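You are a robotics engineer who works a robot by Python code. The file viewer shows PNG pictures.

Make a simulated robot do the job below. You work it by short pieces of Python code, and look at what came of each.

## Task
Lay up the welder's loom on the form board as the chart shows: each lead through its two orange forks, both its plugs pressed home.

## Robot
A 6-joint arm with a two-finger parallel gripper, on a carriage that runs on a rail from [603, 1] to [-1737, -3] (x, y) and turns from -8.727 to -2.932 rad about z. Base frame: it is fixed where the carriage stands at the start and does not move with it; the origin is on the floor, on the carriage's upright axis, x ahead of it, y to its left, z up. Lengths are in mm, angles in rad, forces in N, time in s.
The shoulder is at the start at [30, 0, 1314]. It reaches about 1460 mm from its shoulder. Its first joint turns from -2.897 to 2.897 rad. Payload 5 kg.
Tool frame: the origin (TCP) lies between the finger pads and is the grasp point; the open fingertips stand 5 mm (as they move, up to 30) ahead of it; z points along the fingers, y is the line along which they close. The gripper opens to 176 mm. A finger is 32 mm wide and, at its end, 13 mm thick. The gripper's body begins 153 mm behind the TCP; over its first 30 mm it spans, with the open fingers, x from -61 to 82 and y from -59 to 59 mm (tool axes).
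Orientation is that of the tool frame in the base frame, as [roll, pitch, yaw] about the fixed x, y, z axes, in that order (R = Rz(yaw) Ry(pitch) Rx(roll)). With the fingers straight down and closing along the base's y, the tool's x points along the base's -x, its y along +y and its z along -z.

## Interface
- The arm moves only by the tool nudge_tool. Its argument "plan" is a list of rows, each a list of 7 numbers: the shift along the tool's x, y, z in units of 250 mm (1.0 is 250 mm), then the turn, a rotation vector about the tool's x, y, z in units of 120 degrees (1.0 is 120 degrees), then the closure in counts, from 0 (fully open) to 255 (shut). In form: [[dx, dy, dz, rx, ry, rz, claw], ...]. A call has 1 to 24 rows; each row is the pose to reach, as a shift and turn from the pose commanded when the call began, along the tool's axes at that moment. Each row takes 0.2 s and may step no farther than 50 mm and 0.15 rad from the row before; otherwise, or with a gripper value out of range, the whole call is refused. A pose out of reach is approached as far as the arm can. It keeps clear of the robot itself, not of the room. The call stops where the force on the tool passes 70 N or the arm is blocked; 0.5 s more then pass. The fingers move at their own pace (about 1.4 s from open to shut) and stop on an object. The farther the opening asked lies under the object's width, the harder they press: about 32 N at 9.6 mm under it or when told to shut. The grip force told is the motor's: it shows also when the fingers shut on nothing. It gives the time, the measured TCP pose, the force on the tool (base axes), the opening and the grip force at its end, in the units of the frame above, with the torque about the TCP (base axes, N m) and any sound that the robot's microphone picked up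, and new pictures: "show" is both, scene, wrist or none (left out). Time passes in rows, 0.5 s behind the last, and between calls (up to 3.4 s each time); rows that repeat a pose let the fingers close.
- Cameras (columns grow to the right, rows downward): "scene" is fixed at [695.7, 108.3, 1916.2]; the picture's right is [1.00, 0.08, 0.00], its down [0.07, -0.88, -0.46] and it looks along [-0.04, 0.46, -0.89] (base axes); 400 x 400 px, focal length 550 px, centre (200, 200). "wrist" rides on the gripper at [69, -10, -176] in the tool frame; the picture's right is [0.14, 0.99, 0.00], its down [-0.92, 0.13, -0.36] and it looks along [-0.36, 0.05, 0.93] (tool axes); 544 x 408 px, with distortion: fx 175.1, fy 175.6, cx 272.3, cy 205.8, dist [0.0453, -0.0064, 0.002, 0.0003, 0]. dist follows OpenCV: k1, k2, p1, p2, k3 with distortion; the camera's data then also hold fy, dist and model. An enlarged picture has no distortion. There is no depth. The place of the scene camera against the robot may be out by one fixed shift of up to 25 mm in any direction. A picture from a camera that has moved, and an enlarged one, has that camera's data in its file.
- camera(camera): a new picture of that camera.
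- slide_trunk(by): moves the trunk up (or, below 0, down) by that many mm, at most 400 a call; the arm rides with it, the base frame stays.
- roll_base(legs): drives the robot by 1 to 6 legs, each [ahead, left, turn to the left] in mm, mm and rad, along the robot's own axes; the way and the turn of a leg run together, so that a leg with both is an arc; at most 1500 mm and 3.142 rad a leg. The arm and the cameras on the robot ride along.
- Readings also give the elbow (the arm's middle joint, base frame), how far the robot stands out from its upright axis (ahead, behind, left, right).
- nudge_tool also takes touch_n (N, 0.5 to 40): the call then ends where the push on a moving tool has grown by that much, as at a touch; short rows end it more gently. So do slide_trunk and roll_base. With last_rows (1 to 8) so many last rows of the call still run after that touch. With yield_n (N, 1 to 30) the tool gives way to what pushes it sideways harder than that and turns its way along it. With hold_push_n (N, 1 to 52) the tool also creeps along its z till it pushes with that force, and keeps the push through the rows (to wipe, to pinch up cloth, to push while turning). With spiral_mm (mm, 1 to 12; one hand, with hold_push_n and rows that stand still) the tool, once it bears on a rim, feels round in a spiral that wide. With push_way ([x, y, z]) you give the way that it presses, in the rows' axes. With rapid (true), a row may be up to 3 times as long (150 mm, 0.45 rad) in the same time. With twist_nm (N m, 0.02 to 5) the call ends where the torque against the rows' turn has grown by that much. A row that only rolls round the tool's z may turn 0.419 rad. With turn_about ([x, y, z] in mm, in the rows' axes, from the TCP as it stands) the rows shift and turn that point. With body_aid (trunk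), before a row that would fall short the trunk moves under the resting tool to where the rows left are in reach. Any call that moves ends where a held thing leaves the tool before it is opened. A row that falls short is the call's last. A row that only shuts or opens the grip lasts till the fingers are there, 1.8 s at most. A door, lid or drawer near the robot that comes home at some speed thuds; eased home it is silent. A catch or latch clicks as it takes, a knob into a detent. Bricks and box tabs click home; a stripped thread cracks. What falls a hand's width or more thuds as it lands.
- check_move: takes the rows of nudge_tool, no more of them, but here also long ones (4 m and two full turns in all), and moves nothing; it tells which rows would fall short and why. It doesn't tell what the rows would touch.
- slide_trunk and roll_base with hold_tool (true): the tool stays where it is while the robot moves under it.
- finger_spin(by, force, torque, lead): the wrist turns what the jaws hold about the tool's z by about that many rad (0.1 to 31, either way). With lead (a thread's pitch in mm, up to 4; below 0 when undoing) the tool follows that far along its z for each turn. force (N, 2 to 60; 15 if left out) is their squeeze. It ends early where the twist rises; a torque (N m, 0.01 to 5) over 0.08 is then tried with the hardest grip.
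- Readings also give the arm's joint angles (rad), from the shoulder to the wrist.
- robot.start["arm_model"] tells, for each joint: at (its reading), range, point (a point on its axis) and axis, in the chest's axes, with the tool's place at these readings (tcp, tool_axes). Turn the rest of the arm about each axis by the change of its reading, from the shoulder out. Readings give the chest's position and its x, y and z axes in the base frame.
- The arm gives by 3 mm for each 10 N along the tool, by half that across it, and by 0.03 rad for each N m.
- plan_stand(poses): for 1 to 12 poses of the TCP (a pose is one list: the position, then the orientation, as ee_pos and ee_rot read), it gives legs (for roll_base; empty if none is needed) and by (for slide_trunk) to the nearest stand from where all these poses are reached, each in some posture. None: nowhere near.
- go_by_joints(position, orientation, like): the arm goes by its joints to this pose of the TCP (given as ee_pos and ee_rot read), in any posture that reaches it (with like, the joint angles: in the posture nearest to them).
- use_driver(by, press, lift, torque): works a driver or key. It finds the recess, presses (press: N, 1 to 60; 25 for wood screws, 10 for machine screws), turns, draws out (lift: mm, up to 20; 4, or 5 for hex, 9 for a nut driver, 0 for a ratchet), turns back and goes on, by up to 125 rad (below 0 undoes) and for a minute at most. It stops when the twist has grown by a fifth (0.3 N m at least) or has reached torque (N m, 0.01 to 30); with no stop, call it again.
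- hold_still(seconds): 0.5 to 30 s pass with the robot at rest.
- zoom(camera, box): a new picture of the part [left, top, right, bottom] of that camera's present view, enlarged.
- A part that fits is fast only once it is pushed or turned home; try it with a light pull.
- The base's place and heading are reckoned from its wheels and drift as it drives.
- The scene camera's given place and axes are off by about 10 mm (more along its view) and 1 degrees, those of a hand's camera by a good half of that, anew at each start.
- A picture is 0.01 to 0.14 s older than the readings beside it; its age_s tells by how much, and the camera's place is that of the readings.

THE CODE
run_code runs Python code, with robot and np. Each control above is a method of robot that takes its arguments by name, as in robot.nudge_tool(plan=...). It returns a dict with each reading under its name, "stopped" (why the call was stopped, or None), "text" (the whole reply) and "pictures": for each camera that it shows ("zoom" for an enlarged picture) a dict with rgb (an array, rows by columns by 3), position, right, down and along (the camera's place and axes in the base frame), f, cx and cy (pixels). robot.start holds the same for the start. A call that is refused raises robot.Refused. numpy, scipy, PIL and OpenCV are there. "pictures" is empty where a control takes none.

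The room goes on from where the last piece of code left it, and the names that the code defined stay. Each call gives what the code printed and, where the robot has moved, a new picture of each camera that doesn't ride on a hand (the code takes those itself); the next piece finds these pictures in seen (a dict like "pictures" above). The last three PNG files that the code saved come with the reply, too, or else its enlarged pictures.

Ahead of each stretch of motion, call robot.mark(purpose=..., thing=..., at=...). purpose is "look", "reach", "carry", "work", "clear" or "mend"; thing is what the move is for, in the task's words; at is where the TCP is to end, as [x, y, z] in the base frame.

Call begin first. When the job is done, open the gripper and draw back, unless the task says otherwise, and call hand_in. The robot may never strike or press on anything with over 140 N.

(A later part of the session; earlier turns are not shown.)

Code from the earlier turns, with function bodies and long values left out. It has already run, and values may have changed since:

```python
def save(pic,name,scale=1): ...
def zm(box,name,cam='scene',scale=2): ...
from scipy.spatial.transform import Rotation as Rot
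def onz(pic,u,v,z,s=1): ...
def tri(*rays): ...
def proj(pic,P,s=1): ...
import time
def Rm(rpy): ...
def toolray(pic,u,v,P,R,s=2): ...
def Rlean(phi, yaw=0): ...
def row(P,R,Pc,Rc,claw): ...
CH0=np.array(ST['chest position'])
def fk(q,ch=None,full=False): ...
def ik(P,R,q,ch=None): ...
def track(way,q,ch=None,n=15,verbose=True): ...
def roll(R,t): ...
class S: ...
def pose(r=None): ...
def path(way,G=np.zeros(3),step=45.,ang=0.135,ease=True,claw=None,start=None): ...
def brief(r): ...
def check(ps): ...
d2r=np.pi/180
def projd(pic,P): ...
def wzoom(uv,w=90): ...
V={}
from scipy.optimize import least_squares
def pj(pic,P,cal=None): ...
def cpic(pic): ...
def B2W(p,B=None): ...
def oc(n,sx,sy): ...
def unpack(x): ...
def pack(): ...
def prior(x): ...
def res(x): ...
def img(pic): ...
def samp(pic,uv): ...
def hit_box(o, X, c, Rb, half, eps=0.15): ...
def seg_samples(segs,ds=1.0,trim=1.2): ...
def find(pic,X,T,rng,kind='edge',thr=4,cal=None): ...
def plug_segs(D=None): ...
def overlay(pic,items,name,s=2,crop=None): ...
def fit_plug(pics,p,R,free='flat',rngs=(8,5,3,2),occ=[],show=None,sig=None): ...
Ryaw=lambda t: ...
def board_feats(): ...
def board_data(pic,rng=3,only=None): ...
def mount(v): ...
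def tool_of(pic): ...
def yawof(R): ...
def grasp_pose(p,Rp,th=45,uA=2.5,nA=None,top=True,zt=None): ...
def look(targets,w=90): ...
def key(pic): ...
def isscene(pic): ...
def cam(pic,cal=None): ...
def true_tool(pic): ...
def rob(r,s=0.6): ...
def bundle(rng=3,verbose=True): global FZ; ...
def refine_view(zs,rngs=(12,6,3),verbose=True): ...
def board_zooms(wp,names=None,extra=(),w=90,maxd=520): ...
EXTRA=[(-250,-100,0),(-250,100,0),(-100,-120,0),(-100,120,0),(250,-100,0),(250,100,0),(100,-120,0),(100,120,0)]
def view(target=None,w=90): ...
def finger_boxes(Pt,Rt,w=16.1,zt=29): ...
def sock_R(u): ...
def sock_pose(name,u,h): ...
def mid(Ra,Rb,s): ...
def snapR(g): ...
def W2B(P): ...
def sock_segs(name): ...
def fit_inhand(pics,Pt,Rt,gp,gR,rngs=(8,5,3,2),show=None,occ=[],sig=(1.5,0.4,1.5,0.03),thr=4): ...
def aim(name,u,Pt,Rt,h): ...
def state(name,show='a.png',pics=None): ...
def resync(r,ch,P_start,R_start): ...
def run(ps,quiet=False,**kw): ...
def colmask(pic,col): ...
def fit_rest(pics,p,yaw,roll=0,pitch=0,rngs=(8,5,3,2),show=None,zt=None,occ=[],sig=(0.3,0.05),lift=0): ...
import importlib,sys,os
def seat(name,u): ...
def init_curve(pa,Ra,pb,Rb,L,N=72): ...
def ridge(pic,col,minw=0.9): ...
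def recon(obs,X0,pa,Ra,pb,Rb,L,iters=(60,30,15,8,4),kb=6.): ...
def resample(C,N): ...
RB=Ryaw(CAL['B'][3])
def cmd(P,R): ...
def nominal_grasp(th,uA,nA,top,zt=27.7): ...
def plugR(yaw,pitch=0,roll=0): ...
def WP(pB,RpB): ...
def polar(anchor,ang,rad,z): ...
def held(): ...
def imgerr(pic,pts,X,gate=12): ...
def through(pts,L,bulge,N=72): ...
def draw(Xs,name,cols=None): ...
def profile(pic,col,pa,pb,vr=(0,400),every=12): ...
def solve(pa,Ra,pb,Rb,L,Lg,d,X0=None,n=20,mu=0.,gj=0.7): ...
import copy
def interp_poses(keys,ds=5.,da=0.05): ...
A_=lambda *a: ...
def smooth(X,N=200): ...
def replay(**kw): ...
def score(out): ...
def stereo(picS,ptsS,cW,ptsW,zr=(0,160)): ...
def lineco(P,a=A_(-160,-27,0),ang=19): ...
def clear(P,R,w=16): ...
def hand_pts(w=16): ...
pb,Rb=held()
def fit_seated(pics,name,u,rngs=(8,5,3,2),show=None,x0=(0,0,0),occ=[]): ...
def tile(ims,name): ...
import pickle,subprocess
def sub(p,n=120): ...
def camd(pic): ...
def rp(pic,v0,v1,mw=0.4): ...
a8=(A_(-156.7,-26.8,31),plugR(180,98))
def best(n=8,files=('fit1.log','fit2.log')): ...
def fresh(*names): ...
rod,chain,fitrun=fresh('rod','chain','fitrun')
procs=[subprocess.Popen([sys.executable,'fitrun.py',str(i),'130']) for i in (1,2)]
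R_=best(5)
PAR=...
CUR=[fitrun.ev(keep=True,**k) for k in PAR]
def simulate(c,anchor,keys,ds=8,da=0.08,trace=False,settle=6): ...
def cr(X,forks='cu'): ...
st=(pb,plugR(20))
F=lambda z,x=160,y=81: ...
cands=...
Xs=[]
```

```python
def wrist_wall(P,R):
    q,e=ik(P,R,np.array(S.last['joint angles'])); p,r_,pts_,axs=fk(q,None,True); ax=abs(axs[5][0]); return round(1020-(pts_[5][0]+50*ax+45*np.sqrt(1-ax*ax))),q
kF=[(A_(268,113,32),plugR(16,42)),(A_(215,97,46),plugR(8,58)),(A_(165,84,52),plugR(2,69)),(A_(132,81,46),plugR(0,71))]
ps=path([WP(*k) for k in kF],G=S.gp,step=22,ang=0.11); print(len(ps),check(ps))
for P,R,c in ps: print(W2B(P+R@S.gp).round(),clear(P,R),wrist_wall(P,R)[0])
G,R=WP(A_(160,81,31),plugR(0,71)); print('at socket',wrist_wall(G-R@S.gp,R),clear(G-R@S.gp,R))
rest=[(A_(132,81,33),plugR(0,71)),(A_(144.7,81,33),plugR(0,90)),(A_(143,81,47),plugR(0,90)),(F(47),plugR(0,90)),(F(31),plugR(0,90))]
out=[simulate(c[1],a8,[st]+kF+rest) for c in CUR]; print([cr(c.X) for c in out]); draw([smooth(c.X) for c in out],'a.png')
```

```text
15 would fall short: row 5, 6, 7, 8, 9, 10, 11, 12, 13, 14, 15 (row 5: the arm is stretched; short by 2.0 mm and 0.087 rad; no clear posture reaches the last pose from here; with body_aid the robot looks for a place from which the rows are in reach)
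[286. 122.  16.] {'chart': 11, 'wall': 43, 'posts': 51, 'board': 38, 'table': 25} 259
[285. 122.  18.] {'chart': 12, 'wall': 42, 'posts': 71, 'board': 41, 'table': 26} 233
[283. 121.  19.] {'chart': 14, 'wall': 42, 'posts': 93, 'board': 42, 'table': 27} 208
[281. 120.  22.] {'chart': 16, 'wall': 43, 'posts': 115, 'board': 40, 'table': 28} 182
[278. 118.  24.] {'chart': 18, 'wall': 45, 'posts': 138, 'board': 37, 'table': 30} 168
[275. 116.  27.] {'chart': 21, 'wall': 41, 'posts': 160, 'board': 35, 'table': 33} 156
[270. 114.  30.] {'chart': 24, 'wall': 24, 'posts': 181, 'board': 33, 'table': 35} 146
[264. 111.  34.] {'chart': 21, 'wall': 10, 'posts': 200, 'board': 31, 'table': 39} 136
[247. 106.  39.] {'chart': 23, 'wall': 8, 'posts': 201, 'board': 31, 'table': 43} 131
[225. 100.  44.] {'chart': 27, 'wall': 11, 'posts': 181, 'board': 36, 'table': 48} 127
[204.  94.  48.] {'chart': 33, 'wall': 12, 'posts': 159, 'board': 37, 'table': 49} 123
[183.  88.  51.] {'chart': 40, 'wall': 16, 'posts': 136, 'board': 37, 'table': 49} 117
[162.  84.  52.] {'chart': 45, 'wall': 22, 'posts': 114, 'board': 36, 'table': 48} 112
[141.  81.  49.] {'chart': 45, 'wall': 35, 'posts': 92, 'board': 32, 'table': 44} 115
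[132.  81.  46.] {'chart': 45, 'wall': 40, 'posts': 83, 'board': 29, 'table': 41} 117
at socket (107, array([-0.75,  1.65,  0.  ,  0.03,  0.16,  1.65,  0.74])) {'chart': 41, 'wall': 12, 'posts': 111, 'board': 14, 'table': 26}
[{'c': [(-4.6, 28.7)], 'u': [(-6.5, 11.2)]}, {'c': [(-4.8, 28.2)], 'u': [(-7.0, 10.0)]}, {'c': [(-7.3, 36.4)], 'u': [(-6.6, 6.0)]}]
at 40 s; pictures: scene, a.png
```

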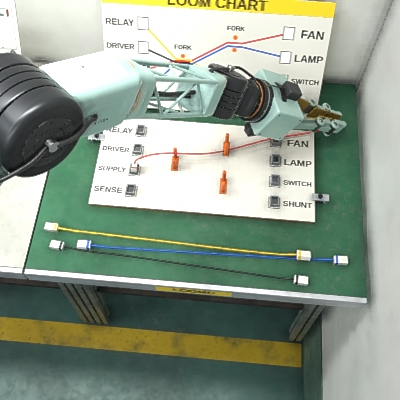

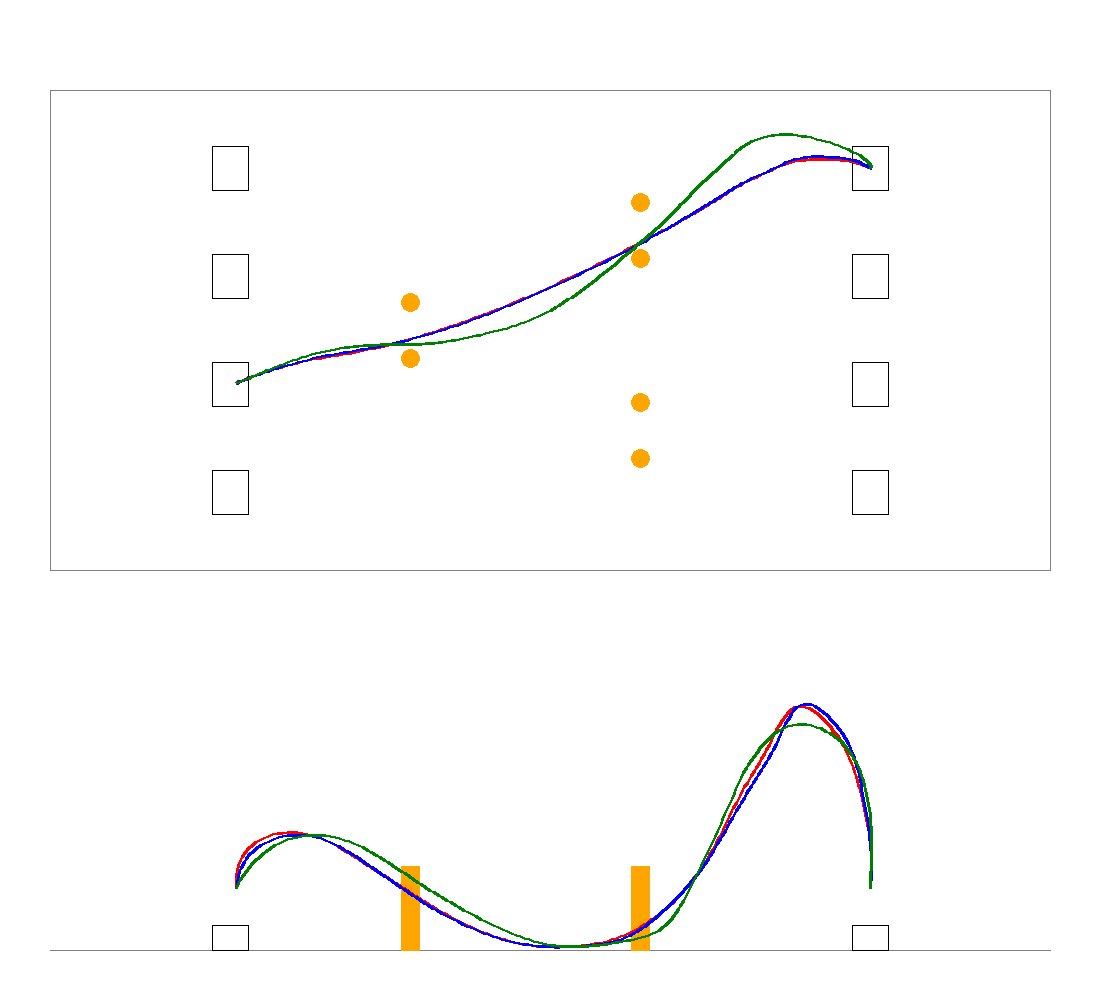

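```python
gpR,gRR=S.gp.copy(),S.gR.copy(); gpL,gRL=nominal_grasp(45,2.5,3.5,True)
def TP(pB,RpB,gp,gR): R=RB@RpB@gR.T; return B2W(pB)-R@gp,R
cyc=[('now',S.P,S.R),('k1',*TP(*kF[0],gpR,gRR)),('k2',*TP(*kF[1],gpR,gRR)),('fan',*TP(F(31),plugR(0,71),gpR,gRR)),('Lyel',*TP(A_(-306,-183,-6),plugR(177),gpL,gRL)),('relay',*TP(A_(-160,81,31),plugR(180,90),gpL,gRL)),
('Ryel',*TP(A_(200,-195,-6),plugR(-20),gpR,gRR)),('taut-40',*TP(A_(230,-245,10),plugR(-40),gpR,gRR)),('taut',*TP(A_(270,-60,14),plugR(0),gpR,gRR)),('shunt',*TP(A_(160,-81,31),plugR(0,71),gpR,gRR)),('Lblue',*TP(A_(-228,-217,-6),plugR(180),gpL,gRL)),('sense',*TP(A_(-160,-81,31),plugR(180,90),gpL,gRL)),('Rblue',*TP(A_(290,-203,-6),plugR(0),gpR,gRR))]
for bx in (260,380):
    print('base',bx); ch=CH0+[bx,0,0]; q=np.array(S.last['joint angles'])
    for b in np.linspace(0,bx,8): q,e=ik(S.P,S.R,q,CH0+[b,0,0])
    track(cyc,q,ch)
```

```text
base 260
now        [-1.11  1.26  0.    1.41 -2.02  0.67  2.62] q5 range 0.67 0.67 err 0.000  elbow [ 573.  565. 1467.]
k1         [-0.98  1.28  0.    0.93 -0.21  0.77  0.84] q5 range 0.43 0.77 err 0.000  elbow [ 645.  525. 1459.]
k2         [-0.95  1.32  0.    0.79  0.04  1.07  0.79] q5 range 0.77 1.07 err 0.000  elbow [ 664.  519. 1432.]
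fan        [-0.92  1.35  0.    0.79  0.24  1.19  0.81] q5 range 1.07 1.19 err 0.000  elbow [ 681.  510. 1412.]
Lyel       [-1.08  1.11  0.    2.03  1.13  0.78 -0.  ] q5 range 0.78 1.19 err 0.000  elbow [ 575.  530. 1561.]
relay      [-1.63  1.18  0.    1.55 -1.15  0.89  2.6 ] q5 range 0.24 0.89 err 0.000  elbow [ 253.  616. 1518.]
Ryel       [-1.13  1.2   0.    1.8  -1.56  0.95  2.97] q5 range 0.88 0.95 err 0.000  elbow [ 553.  563. 1505.]
taut-40    [-1.06  1.21  0.    1.65 -1.2   1.04  2.82] q5 range 0.95 1.04 err 0.000  elbow [ 593.  544. 1500.]
taut       [-1.1   1.2   0.    1.67 -1.85  0.86  2.82] q5 range 0.86 1.04 err 0.000  elbow [ 575.  552. 1506.]
shunt      [-0.81  1.15  0.    1.31  0.26  0.89  0.63] q5 range 0.39 0.89 err 0.000  elbow [ 711.  443. 1537.]
Lblue      [-0.96  1.12  0.    1.98  0.92  0.81  0.05] q5 range 0.80 0.89 err 0.000  elbow [ 637.  493. 1558.]
sense      [-1.65  1.1   0.    1.96 -1.41  0.8   3.02] q5 range 0.09 0.81 err 0.000 LIMIT elbow [ 245.  596. 1569.]
Rblue      [-0.97  1.19  0.    1.92 -2.15  0.94  3.11] q5 range 0.80 0.94 err 0.000 LIMIT elbow [ 640.  511. 1514.]
base 380
now        [-1.24  1.23  0.    1.55 -1.98  0.76  2.73] q5 range 0.76 0.76 err 0.000  elbow [ 616.  591. 1490.]
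k1         [-1.08  1.18  0.    1.19 -0.28  0.63  1.01] q5 range 0.43 0.76 err 0.000  elbow [ 701.  543. 1521.]
k2         [-1.05  1.2   0.    1.1   0.05  0.88  0.87] q5 range 0.63 0.88 err 0.000  elbow [ 722.  536. 1509.]
fan        [-1.01  1.22  0.    1.11  0.29  0.98  0.83] q5 range 0.88 0.98 err 0.000  elbow [ 741.  531. 1492.]
Lyel       [-1.26  1.11  0.    2.13  1.41  0.76 -0.14] q5 range 0.71 0.98 err 0.000  elbow [ 597.  571. 1563.]
relay      [-1.77  1.19  0.    1.51 -1.02  0.95  2.6 ] q5 range 0.20 0.95 err 0.000  elbow [ 287.  607. 1511.]
Ryel       [-1.29  1.19  0.    1.89 -1.46  0.96  3.07] q5 range 0.92 0.96 err 0.000 LIMIT elbow [ 581.  595. 1512.]
taut-40    [-1.2   1.19  0.    1.77 -1.13  1.03  2.94] q5 range 0.96 1.03 err 0.000 LIMIT elbow [ 632.  577. 1516.]
taut       [-1.24  1.18  0.    1.78 -1.78  0.91  2.93] q5 range 0.91 1.03 err 0.000  elbow [ 612.  583. 1520.]
shunt      [-0.91  1.07  0.    1.55  0.34  0.72  0.64] q5 range 0.34 0.91 err 0.000  elbow [ 771.  468. 1585.]
Lblue      [-1.12  1.11  0.    2.11  1.2   0.75 -0.11] q5 range 0.68 0.75 err 0.000  elbow [ 671.  541. 1563.]
sense      [-1.82  1.1   0.    1.91 -1.21  0.82  2.97] q5 range 0.07 0.82 err 0.000  elbow [ 264.  581. 1566.]
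Rblue      [-1.13  1.18  0.    2.05 -2.07  1.    3.24] q5 range 0.82 1.00 err 0.000 LIMIT elbow [ 673.  559. 1518.]
at 40 s; pictures: none, as the robot has not moved
```

```python
for bx,dz in ((230,-130),(230,-250),(260,-200)):
    print('base',bx,dz); ch=CH0+[bx,0,dz]; q=np.array(S.last['joint angles'])
    for b in np.linspace(0,1,8): q,e=ik(S.P,S.R,q,CH0+b*A_(bx,0,dz))
    track(cyc,q,ch)
```

```text
base 230 -130
now        [-1.08  1.11  0.    1.45 -1.91  0.62  2.45] q5 range 0.62 0.62 err 0.000  elbow [ 545.  528. 1434.]
k1         [-0.95  1.18  0.    0.87 -0.18  0.92  0.77] q5 range 0.46 0.92 err 0.000  elbow [ 617.  503. 1390.]
k2         [-0.93  1.24  0.    0.68  0.04  1.25  0.77] q5 range 0.92 1.25 err 0.000  elbow [ 639.  501. 1352.]
fan        [-0.9   1.26  0.    0.71  0.22  1.36  0.83] q5 range 1.25 1.36 err 0.000  elbow [ 655.  493. 1339.]
Lyel       [-1.04  0.91  0.    2.07  0.96  0.87  0.19] q5 range 0.87 1.36 err 0.000  elbow [ 535.  464. 1547.]
relay      [-1.6   1.01  0.    1.62 -1.1   0.92  2.47] q5 range 0.41 0.92 err 0.000  elbow [ 246.  573. 1491.]
Ryel       [-1.1   1.02  0.    1.85 -1.5   0.95  2.81] q5 range 0.91 0.95 err 0.000  elbow [ 523.  512. 1486.]
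taut-40    [-1.03  1.04  0.    1.69 -1.16  1.08  2.67] q5 range 0.95 1.08 err 0.000  elbow [ 560.  499. 1473.]
taut       [-1.06  1.03  0.    1.71 -1.77  0.82  2.65] q5 range 0.82 1.08 err 0.000  elbow [ 543.  505. 1480.]
shunt      [-0.79  1.03  0.    1.26  0.23  1.06  0.66] q5 range 0.49 1.06 err 0.000  elbow [ 669.  412. 1478.]
Lblue      [-0.92  0.92  0.    2.01  0.78  0.92  0.21] q5 range 0.92 1.06 err 0.000  elbow [ 589.  433. 1541.]
sense      [-1.6   0.9   0.    2.02 -1.33  0.82  2.83] q5 range 0.27 0.92 err 0.000  elbow [ 243.  535. 1554.]
Rblue      [-0.94  0.99  0.    1.97 -2.09  0.86  2.95] q5 range 0.81 0.86 err 0.000  elbow [ 598.  457. 1500.]
base 230 -250
now        [-1.08  0.97  0.    1.47 -1.74  0.59  2.25] q5 range 0.59 0.59 err 0.000  elbow [ 525.  492. 1396.]
k1         [-0.95  1.09  0.    0.81 -0.16  1.07  0.74] q5 range 0.51 1.07 err 0.000  elbow [ 605.  486. 1325.]
k2         [-0.93  1.17  0.    0.59  0.04  1.42  0.78] q5 range 1.07 1.42 err 0.000  elbow [ 631.  491. 1276.]
fan        [-0.9   1.18  0.    0.65  0.22  1.5   0.86] q5 range 1.42 1.50 err 0.000  elbow [ 646.  481. 1272.]
Lyel       [-1.04  0.73  0.    2.08  0.86  0.97  0.36] q5 range 0.97 1.50 err 0.000  elbow [ 496.  399. 1520.]
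relay      [-1.6   0.87  0.    1.62 -1.01  0.99  2.33] q5 range 0.59 0.99 err 0.000  elbow [ 247.  522. 1451.]
Ryel       [-1.1   0.85  0.    1.88 -1.41  0.97  2.64] q5 range 0.96 0.99 err 0.000  elbow [ 496.  460. 1459.]
taut-40    [-1.03  0.89  0.    1.71 -1.1   1.13  2.54] q5 range 0.97 1.13 err 0.000  elbow [ 533.  455. 1440.]
taut       [-1.06  0.87  0.    1.73 -1.64  0.8   2.47] q5 range 0.80 1.13 err 0.000  elbow [ 517.  459. 1446.]
shunt      [-0.79  0.92  0.    1.23  0.21  1.2   0.69] q5 range 0.58 1.20 err 0.000  elbow [ 644.  386. 1420.]
Lblue      [-0.92  0.74  0.    2.02  0.71  1.04  0.34] q5 range 1.04 1.20 err 0.000  elbow [ 545.  376. 1512.]
sense      [-1.6   0.72  0.    2.03 -1.18  0.87  2.62] q5 range 0.47 1.04 err 0.000  elbow [ 246.  461. 1522.]
Rblue      [-0.94  0.82  0.    2.   -1.97  0.8   2.77] q5 range 0.80 0.87 err 0.000  elbow [ 559.  405. 1476.]
base 260 -200
now        [-1.11  1.01  0.    1.51 -1.83  0.62  2.38] q5 range 0.62 0.62 err 0.000  elbow [ 546.  512. 1422.]
k1         [-0.98  1.08  0.    0.94 -0.18  0.95  0.79] q5 range 0.50 0.95 err 0.000  elbow [ 623.  493. 1377.]
k2         [-0.95  1.14  0.    0.77  0.04  1.27  0.79] q5 range 0.95 1.27 err 0.000  elbow [ 646.  494. 1344.]
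fan        [-0.92  1.16  0.    0.8   0.23  1.36  0.85] q5 range 1.27 1.36 err 0.000  elbow [ 662.  486. 1335.]
Lyel       [-1.08  0.79  0.    2.12  0.95  0.9   0.27] q5 range 0.90 1.36 err 0.000  elbow [ 524.  434. 1538.]
relay      [-1.63  0.92  0.    1.62 -1.02  0.97  2.4 ] q5 range 0.50 0.97 err 0.000  elbow [ 257.  544. 1469.]
Ryel       [-1.13  0.91  0.    1.91 -1.43  0.97  2.74] q5 range 0.95 0.97 err 0.000  elbow [ 519.  489. 1477.]
taut-40    [-1.06  0.94  0.    1.74 -1.12  1.11  2.63] q5 range 0.97 1.11 err 0.000  elbow [ 557.  480. 1463.]
taut       [-1.1   0.93  0.    1.76 -1.69  0.82  2.58] q5 range 0.82 1.11 err 0.000  elbow [ 540.  484. 1468.]
shunt      [-0.81  0.94  0.    1.32  0.23  1.09  0.68] q5 range 0.54 1.09 err 0.000  elbow [ 668.  398. 1463.]
Lblue      [-0.96  0.81  0.    2.07  0.78  0.96  0.27] q5 range 0.96 1.09 err 0.000  elbow [ 577.  408. 1531.]
sense      [-1.65  0.79  0.    2.03 -1.2   0.86  2.71] q5 range 0.38 0.96 err 0.000  elbow [ 253.  492. 1537.]
Rblue      [-0.97  0.88  0.    2.03 -2.01  0.84  2.89] q5 range 0.83 0.86 err 0.000  elbow [ 589.  436. 1493.]
at 40 s; pictures: none, as the robot has not moved
```

```python
ps=path([WP(A_(276,114,26),plugR(18,20))],G=S.gp,step=15,ang=0.11); print(check(ps),clear(*ps[-1][:2]))
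robot.mark(purpose='carry',thing='right plug of the red lead to the FAN socket',at=[float(x) for x in B2W((160,81,60))])
r=run(ps); Pb4=pose()
r=robot.roll_base(legs=[[250,0,0]],hold_tool=True); brief(r); print(r['robot x, y, heading'],r['chest position']); S.last=r
r=robot.slide_trunk(by=-240,hold_tool=True); brief(r); print(r['robot x, y, heading'],r['chest position']); S.last=r
print('tool moved',pose()[0]-Pb4[0],np.degrees(Rot.from_matrix(pose()[1]@Pb4[1].T).as_rotvec()))
wp=robot.camera(camera='wrist')['pictures']['wrist']; save(wp,'w.png',2)
s5=zm([110,60,350,300],'a.png',scale=3); print(s5['position'])
```

```text
every row is in reach {'chart': 23, 'wall': 48, 'posts': 111, 'board': 37, 'table': 33}
t 41.4 pos [941.6, 880.1, 888.7] rot [3.139, 0.61, -2.83] F [0.0, -0.4, 0.8] M [0.02, 0.0, 0.01] w 15.8 gf 31.3 q [-0.843, 1.499, 0.0, 0.497, -0.487, 0.658, 0.845] | stopped: None
    {"joints allow a turn about the tool's z of": [2.094, -3.84]}
   off cmd [0.57 0.9  2.24] [ 0.12  0.03 -0.14]
t 47.0 pos [942.7, 874.5, 887.2] rot [-3.138, 0.605, -2.831] F [0.2, 0.1, -0.7] M [-0.01, 0.0, -0.01] w 15.8 gf 31.5 q [-1.04, 1.21, 0.0, 1.258, -1.121, 0.435, 1.71] | stopped: None
[244.2, -0.5, -0.007] [246.6, 0.3, 1314.0]
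t 51.1 pos [942.8, 874.4, 887.6] rot [-3.138, 0.603, -2.834] F [0.3, 0.7, -0.2] M [-0.02, 0.01, -0.01] w 15.8 gf 31.8 q [-1.04, 0.951, 0.0, 1.286, -0.775, 0.571, 1.319] | stopped: None
[244.3, -0.5, -0.007] [246.6, 0.6, 1077.4]
tool moved [ 1.2 -5.7 -1.1] [-0.4   0.29 -0.43]
[ 695.7  108.3 1916.2]
at 51 s; pictures: scene, w.png, a.png
```

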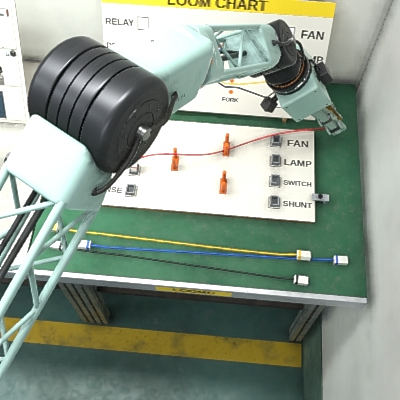

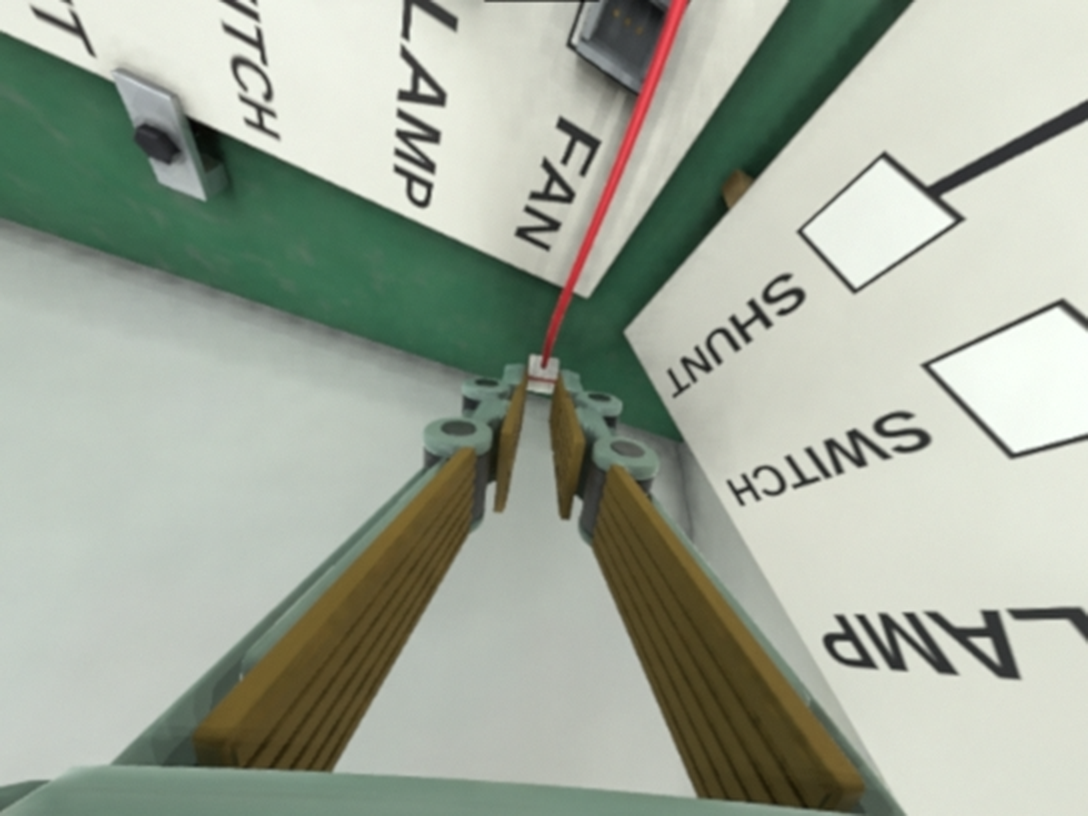

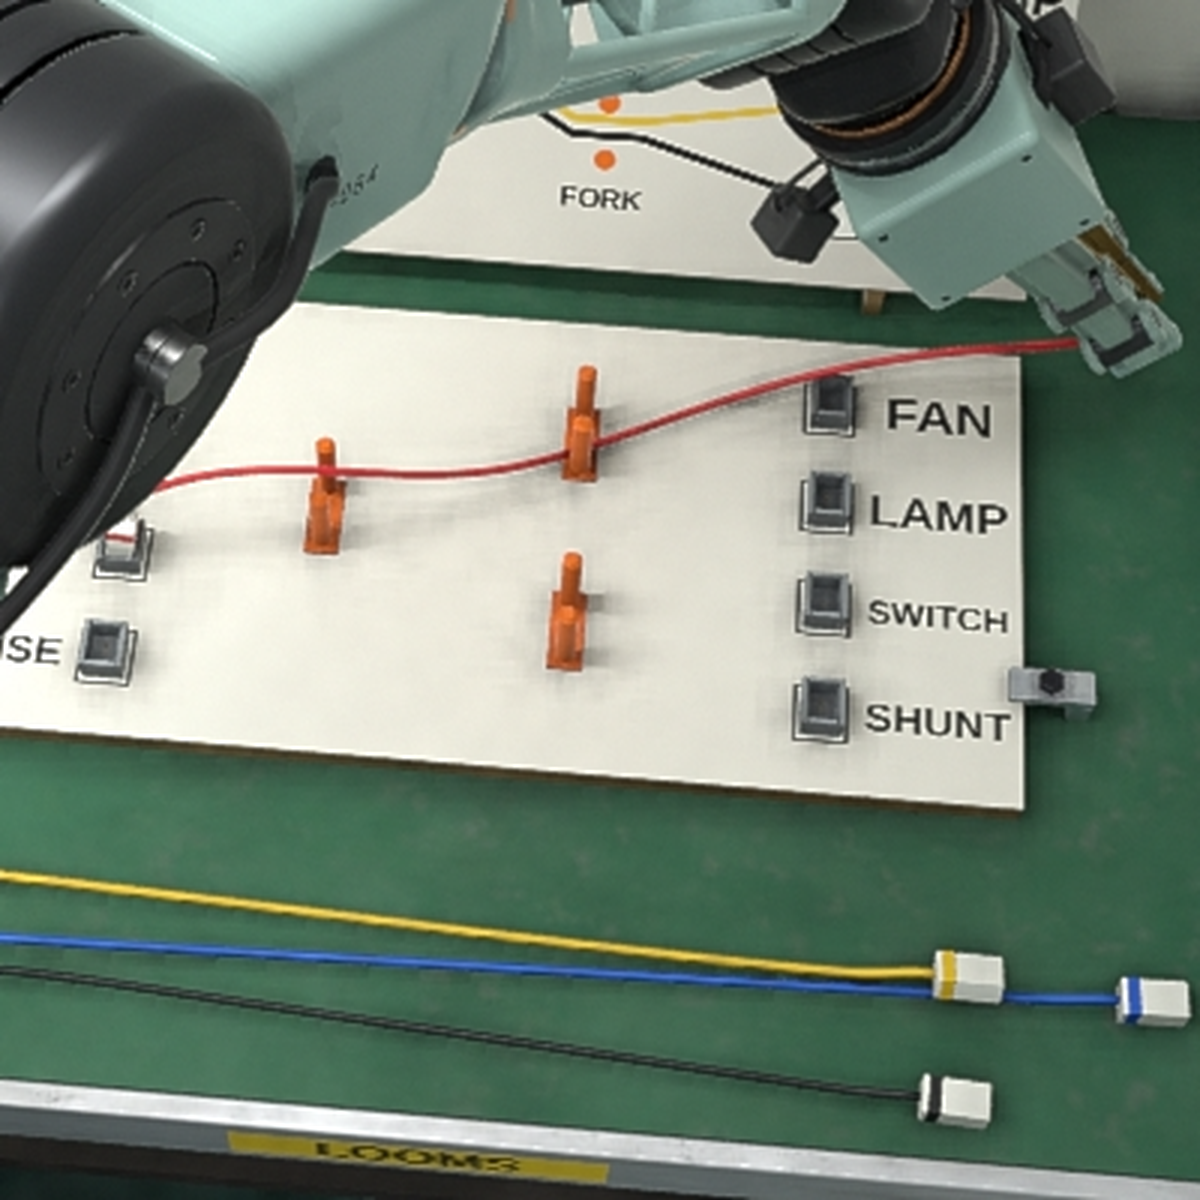

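```python
DR=[np.eye(3),np.zeros(3)]
def fixpic(p):
    if isscene(p) or p.get('_fixed'): return p
    p['position']=DR[0]@p['position']+DR[1]
    for k in('right','down','along'): p[k]=DR[0]@p[k]
    p['_fixed']=True; return p
def pose(r=None):
    r=S.last if r is None else r
    return DR[0]@np.array(r['ee_pos'])+DR[1],DR[0]@Rm(r['ee_rot'])
def wzoom(uv,w=90):
    h=w*0.75; l=min(max(uv[0]-w/2,0),544-w); t=min(max(uv[1]-h/2,0),408-h)
    return fixpic(robot.zoom(camera='wrist',box=[float(l),float(t),float(l+w),float(t+h)])['pictures']['zoom'])
def wcam(): return fixpic(robot.camera(camera='wrist')['pictures']['wrist'])
def view(target=None,w=90,rngs=(12,6,3)):
    wp=wcam(); zc=wzoom((270,205) if target is None else pj(wp,target)[0],w)
    zs=[zc]+board_zooms(wp,extra=EXTRA)
    refine_view(zs,rngs); V[len(V)]=dict(r=S.last,z=zs,w=wp,cmd=(S.P.copy(),S.R.copy()))
    P,R=true_tool(wp); print('true-cmd',P-S.P,Rot.from_matrix(R@S.R.T).as_rotvec()*1e3,'true-read',P-pose()[0])
    return wp,zc,zs
wp=wcam(); zs=[wzoom(uv,110) for uv in ((300,40),(290,140),(200,100),(80,50),(360,50))]
def fit_drift(groups,x0=np.zeros(4),rngs=(30,15,8,4),sig=(6,6,2,0.006)):
    "extra rigid shift (about the hand) that brings these views onto the board"
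    x=np.array(x0,float); c0=S.P.copy()
    def moved(p,x):
        q=dict(p); Rd=Ryaw(x[3]); q['position']=Rd@(p['position']-c0)+c0+x[:3]
        for k in('right','down','along'): q[k]=Rd@p[k]
        return q
    for rng in rngs:
        for p in groups: img(p)
        data=[(p,board_data(moved(p,x),rng)) for p in groups]; data=[(p,d) for p,d in data if d is not None]
        def f(x,raw=False):
            r=np.concatenate([((pj(moved(p,x),B2W(X))-uv)*n).sum(1) for p,(X,uv,n) in data]); return r if raw else np.r_[rob(r,max(1,rng/4))*0.3,x/sig]
        x=least_squares(f,x,x_scale=[1,1,1,.002]).x
    r=f(x,True); print('drift',x.round(4).tolist(),len(r),np.median(np.abs(r)).round(2))
    Rd=Ryaw(x[3]); return Rd,c0+x[:3]-Rd@c0,[moved(p,x) for p in groups],data
for x0 in ([0,0,0,0],[-1,5,1,0.006]): Rd,td,mv,data=fit_drift(zs,x0)
overlay(mv[0],[(pj(mv[0],B2W(data[0][1][0])),(255,0,0)),(pj(mv[0],sock_segs('FAN')),(0,255,255))],'a.png',2)
print('cmd before',S.P,'reading now, drift-corrected',Rd@pose()[0]+td, Rot.from_matrix(Rd@pose()[1]@S.R.T).as_rotvec()*1e3)
```

```text
drift [0.7065, 0.5905, 0.077, -0.0016] 32 0.06
drift [0.7065, 0.5904, 0.077, -0.0016] 32 0.06
cmd before [941.03 879.2  886.46] reading now, drift-corrected [943.5  874.99 887.68] [ -4.9    5.61 -11.59]
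at 51 s; pictures: a.png
```

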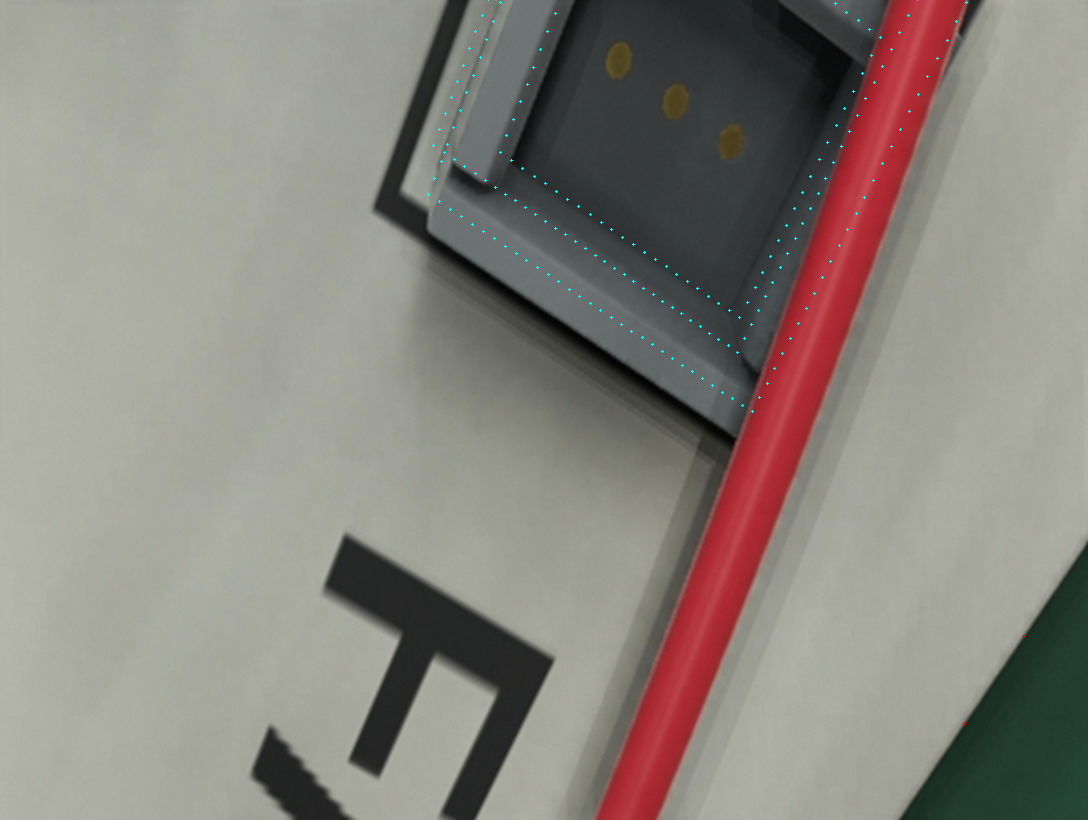

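```python
CH0=np.array(S.last['chest position']); S.P,S.R=pose(); S.P=S.P-[0,0.3,0.8]
kF=[(A_(258,108,34),plugR(14,40)),(A_(212,96,46),plugR(8,57)),(A_(165,84,52),plugR(2,68)),(A_(132,81,45),plugR(0,71))]
ps=path([WP(*k) for k in kF],G=S.gp,step=22,ang=0.11); print(len(ps),check(ps))
print([(clear(P,R)['chart'],clear(P,R)['wall'],wrist_wall(P,R)[0]) for P,R,c in ps])
```

```text
11 every row is in reach
[(27, 47, 177), (28, 51, 150), (23, 43, 124), (21, 30, 99), (24, 22, 78), (27, 20, 60), (33, 18, 45), (40, 20, 35), (45, 26, 30), (45, 36, 39), (44, 40, 44)]
at 51 s; pictures: scene
```

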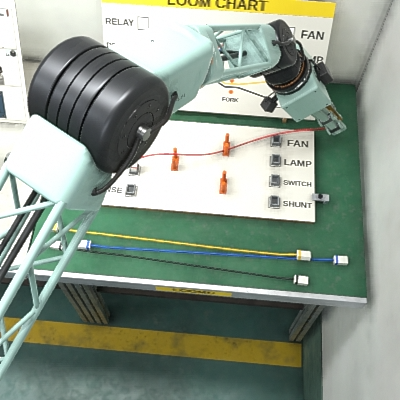

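```python
r=run(ps)
wp,zc,zs=view(rngs=(16,8,3)); Pt,Rt=true_tool(wp)
save(wp,'w.png',2); s6=zm([110,60,350,300],'a.png',scale=3); save(zc,'b.png',2)
```

```text
t 53.7 pos [818.4, 845.2, 894.0] rot [3.137, -0.28, -3.135] F [0.7, 0.5, -0.5] M [-0.02, -0.03, -0.02] w 15.8 gf 31.7 q [-0.934, 1.096, 0.0, 0.826, 0.227, 1.393, 0.864] | stopped: None
    {"joints allow a turn about the tool's z of": [2.094, -3.84]}
   off cmd [1.49 0.32 1.47] [ 0.25 -0.01  0.23]
view: n 190 med 0.1 inl 0.91 dv [ 1.6  -0.84  1.05 -2.42 -4.77  1.95]
true-cmd [0.85 1.23 2.11] [-0.44 -6.01 -0.13] true-read [-0.64  0.91  0.63]
at 54 s; pictures: scene, w.png, a.png, b.png
```

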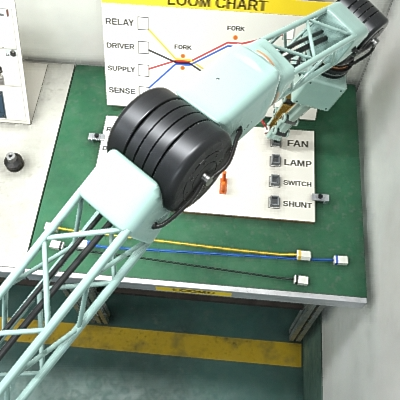

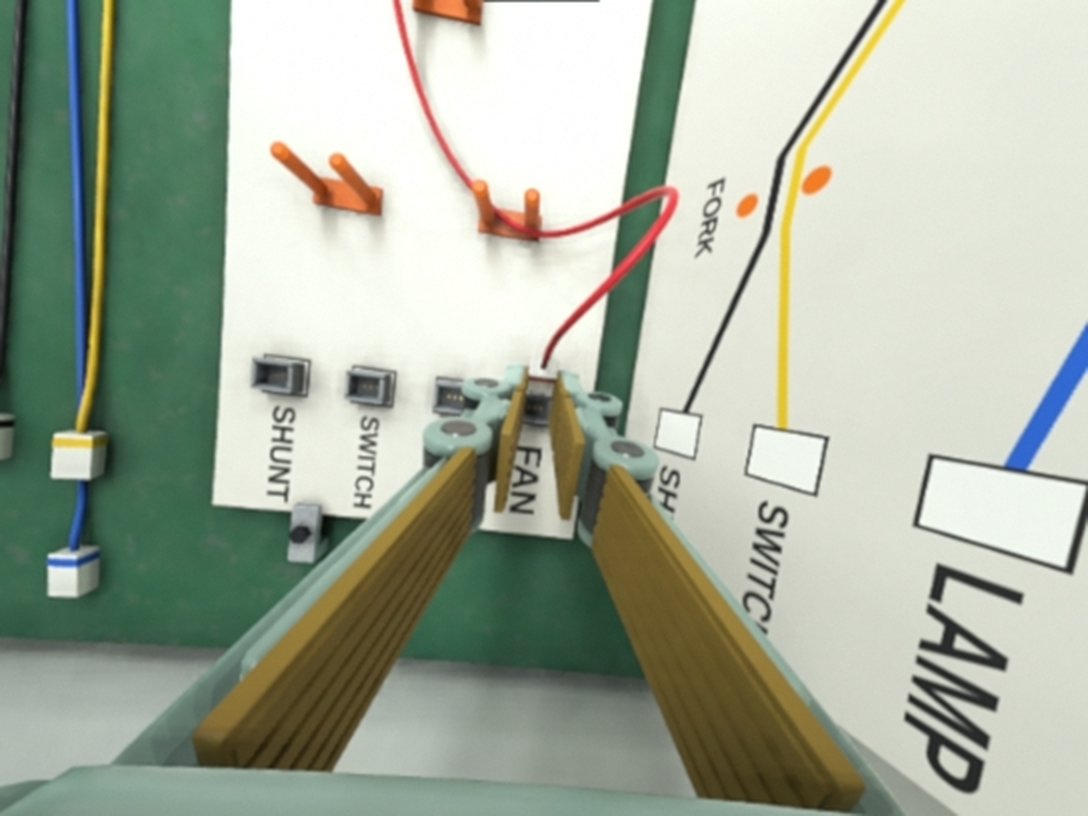

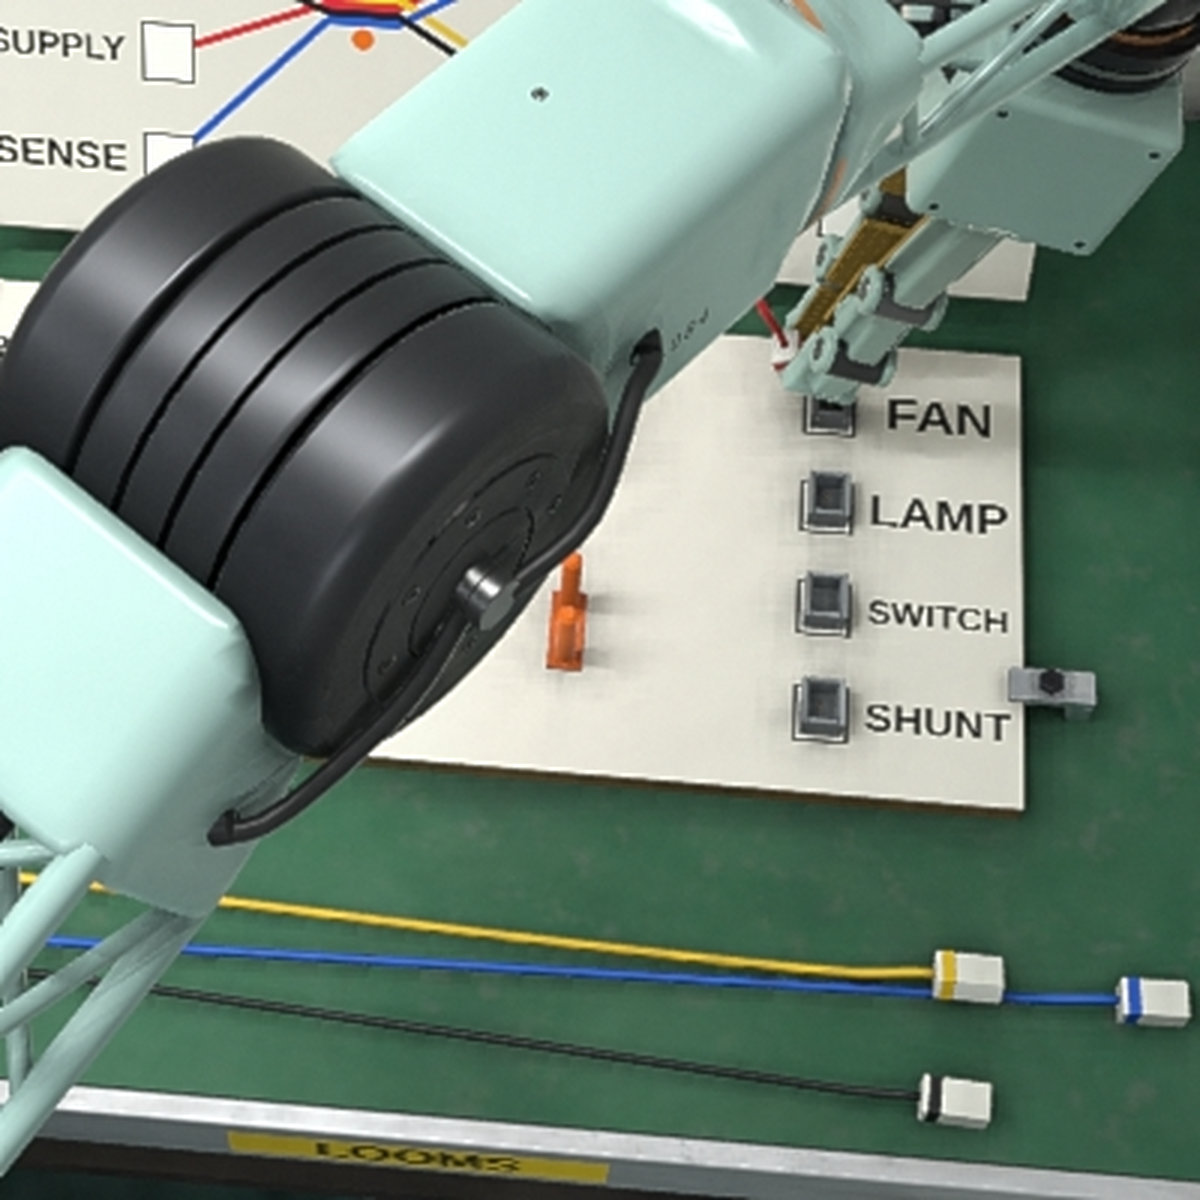

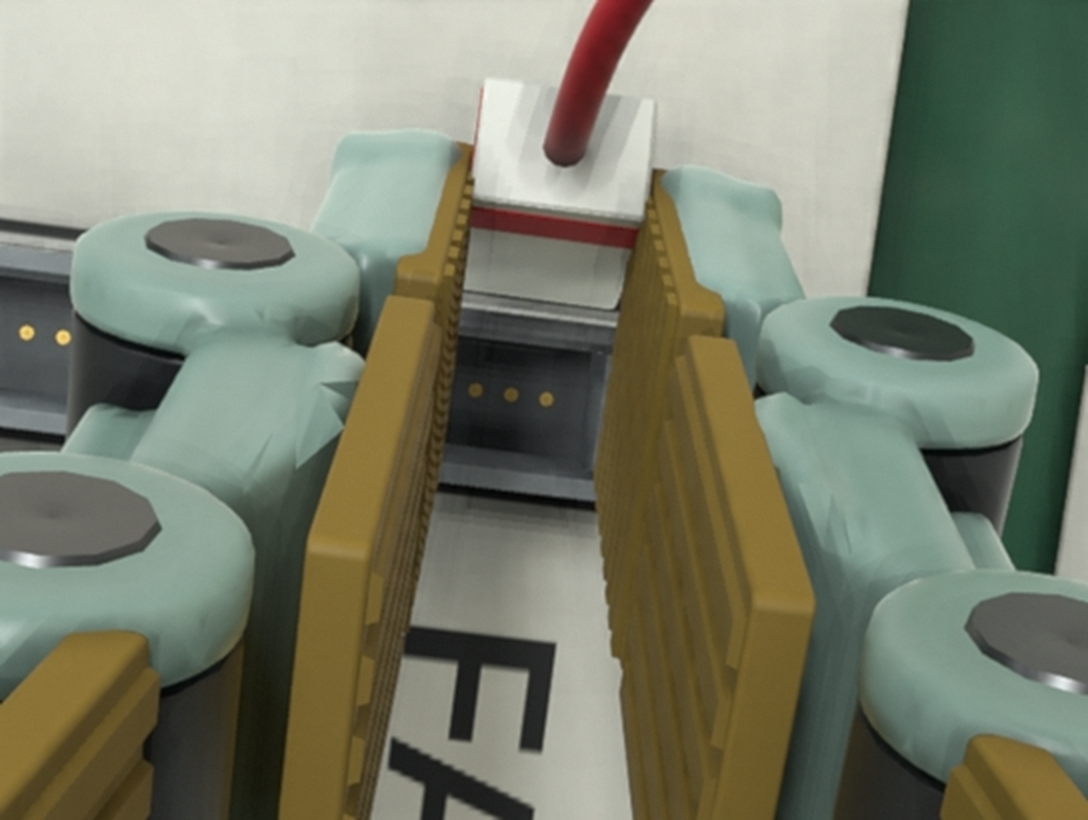

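```python
a_,g_=fit_inhand([zc],Pt,Rt,S.gp,S.gR,sig=(1.5,0.4,0.5,0.01)); S.gp,S.gR=a_,g_
S.off=(Pt-S.P,Rt@S.R.T)
def toolfor(pB,RpB): G,R=WP(pB,RpB); return cmd(G-R@S.gp,R)
Rp71=plugR(0,71); lead=(Rp71@[28,0,6])[0]; print('leading edge x',132+lead,'wall at 150.7')
x0=150.7-lead
ps=[(*toolfor(A_(x,81,z),Rp71),255) for x,z in((132.5,41),(133,36),(134,33.5),(x0,33.5),(x0+2.5,33.5),(x0+5,33.5),(x0+7.5,33.5),(x0+10,33.5))]
robot.mark(purpose='work',thing='stand the red plug upright against the FAN socket',at=[float(x) for x in ps[-1][0]])
r=run(ps,touch_n=22)
wp,zc,zs=view(); Pt,Rt=true_tool(wp); save(zc,'b.png',2)
sz=zm([250,110,300,160],'c.png',scale=2)
```

```text
in hand: change [-0.33  0.12  0.14] 0.25 deg [(150, np.float64(0.38))]
leading edge x 146.7890197783963 wall at 150.7
t 55.7 pos [827.9, 844.3, 881.3] rot [3.137, -0.296, -3.136] F [-8.2, 0.1, 2.1] M [0.0, 0.36, -0.02] w 15.8 gf 31.5 q [-0.922, 1.127, 0.0, 0.785, 0.237, 1.414, 0.852] | stopped: None
    {"joints allow a turn about the tool's z of": [2.094, -3.84]}
   off cmd [-1.74  0.75  2.05] [0.22 0.81 0.16]
view: n 144 med 0.27 inl 1.0 dv [ 1.1  -0.54 -1.65 -2.42  0.2   0.29]
true-cmd [-1.98  1.73  0.89] [ 5.54 10.77  1.29] true-read [-0.24  0.97 -1.16]
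at 56 s; pictures: scene, b.png, c.png
```

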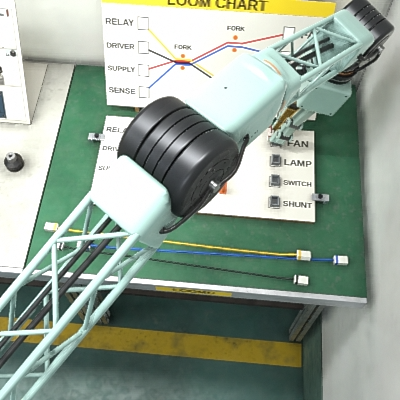

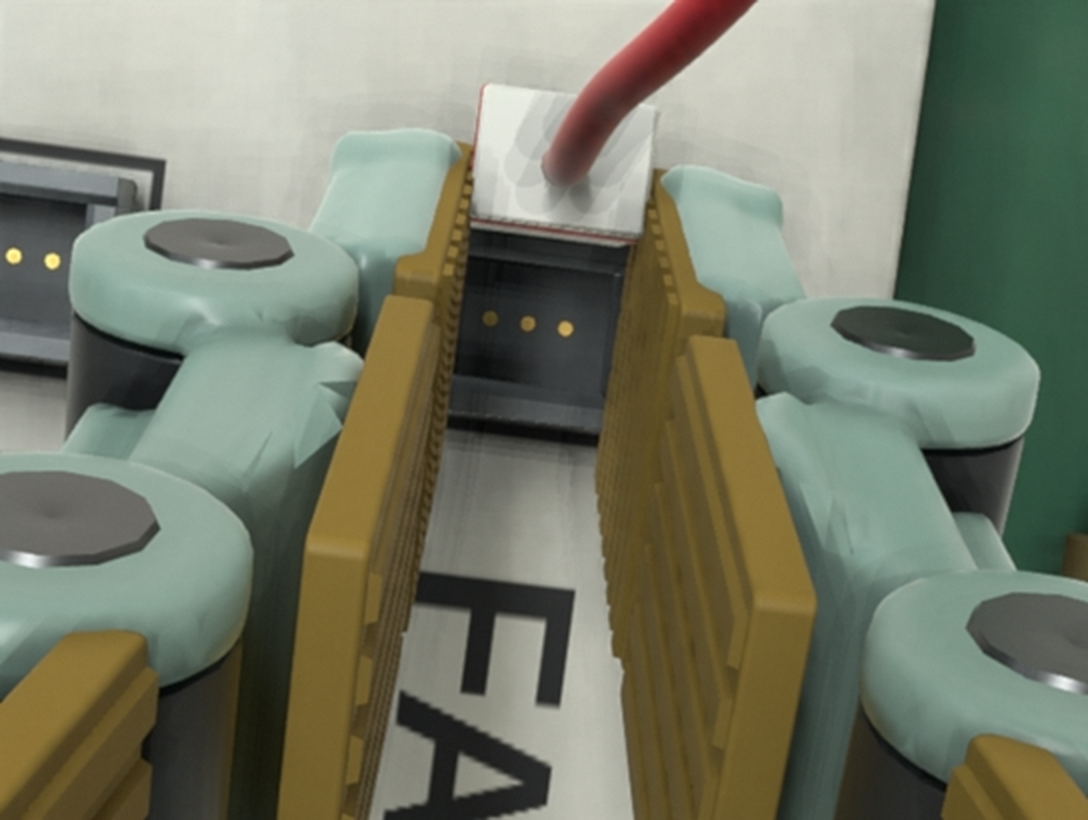

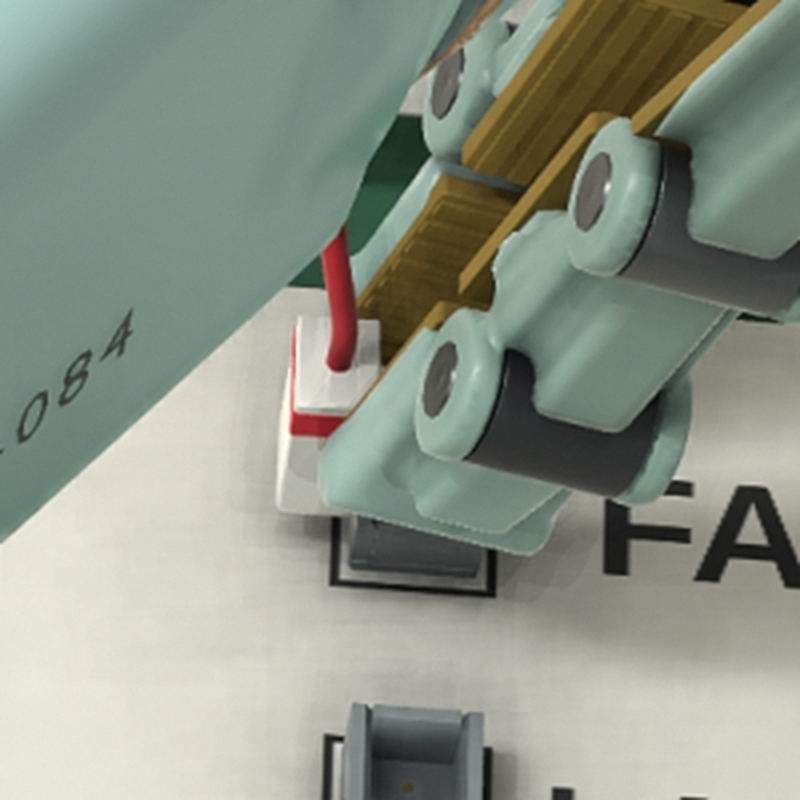

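```python
def pivoted(gp,gR,deg,C=A_(6,0,2)):
    g=gR@Rot.from_euler('y',deg*d2r).as_matrix(); return gp+gR@C-g@C,g
gp0,gR0=S.gp.copy(),S.gR.copy()
for dg in (16,20):
    a_,g_=fit_inhand([zc,sz],Pt,Rt,*pivoted(gp0,gR0,dg),rngs=(12,8,5,3,2),show='a.png',sig=(2,0.4,2,0.08),occ=[(B2W((160,81,6.25)),RB,(9.3,11.3,6.6),0)])
    print('A in plug',g_.T@([16,0,27.7]-a_)+[0,0,6],'theta',np.degrees(np.arctan2(g_[2,0],-g_[2,2])),'nose',W2B(Pt+Rt@(a_+28*g_[:,0])),'dir',np.degrees((Rt@g_)[:2,0]))
```

```text
in hand: change [-0.08  1.04 -0.66] 1.41 deg [(186, np.float64(0.59)), (211, np.float64(0.61))]
A in plug [ 9.27 -1.11  4.05] theta 72.6030195497355 nose [144.97  82.75   6.13] dir [0.63 0.35]
in hand: change [ 0.28  1.05 -0.4 ] -2.55 deg [(188, np.float64(0.61)), (210, np.float64(0.61))]
A in plug [ 9.28 -1.11  4.06] theta 72.6373564759442 nose [144.95  82.76   6.13] dir [0.59 0.35]
at 56 s; pictures: a.png
```

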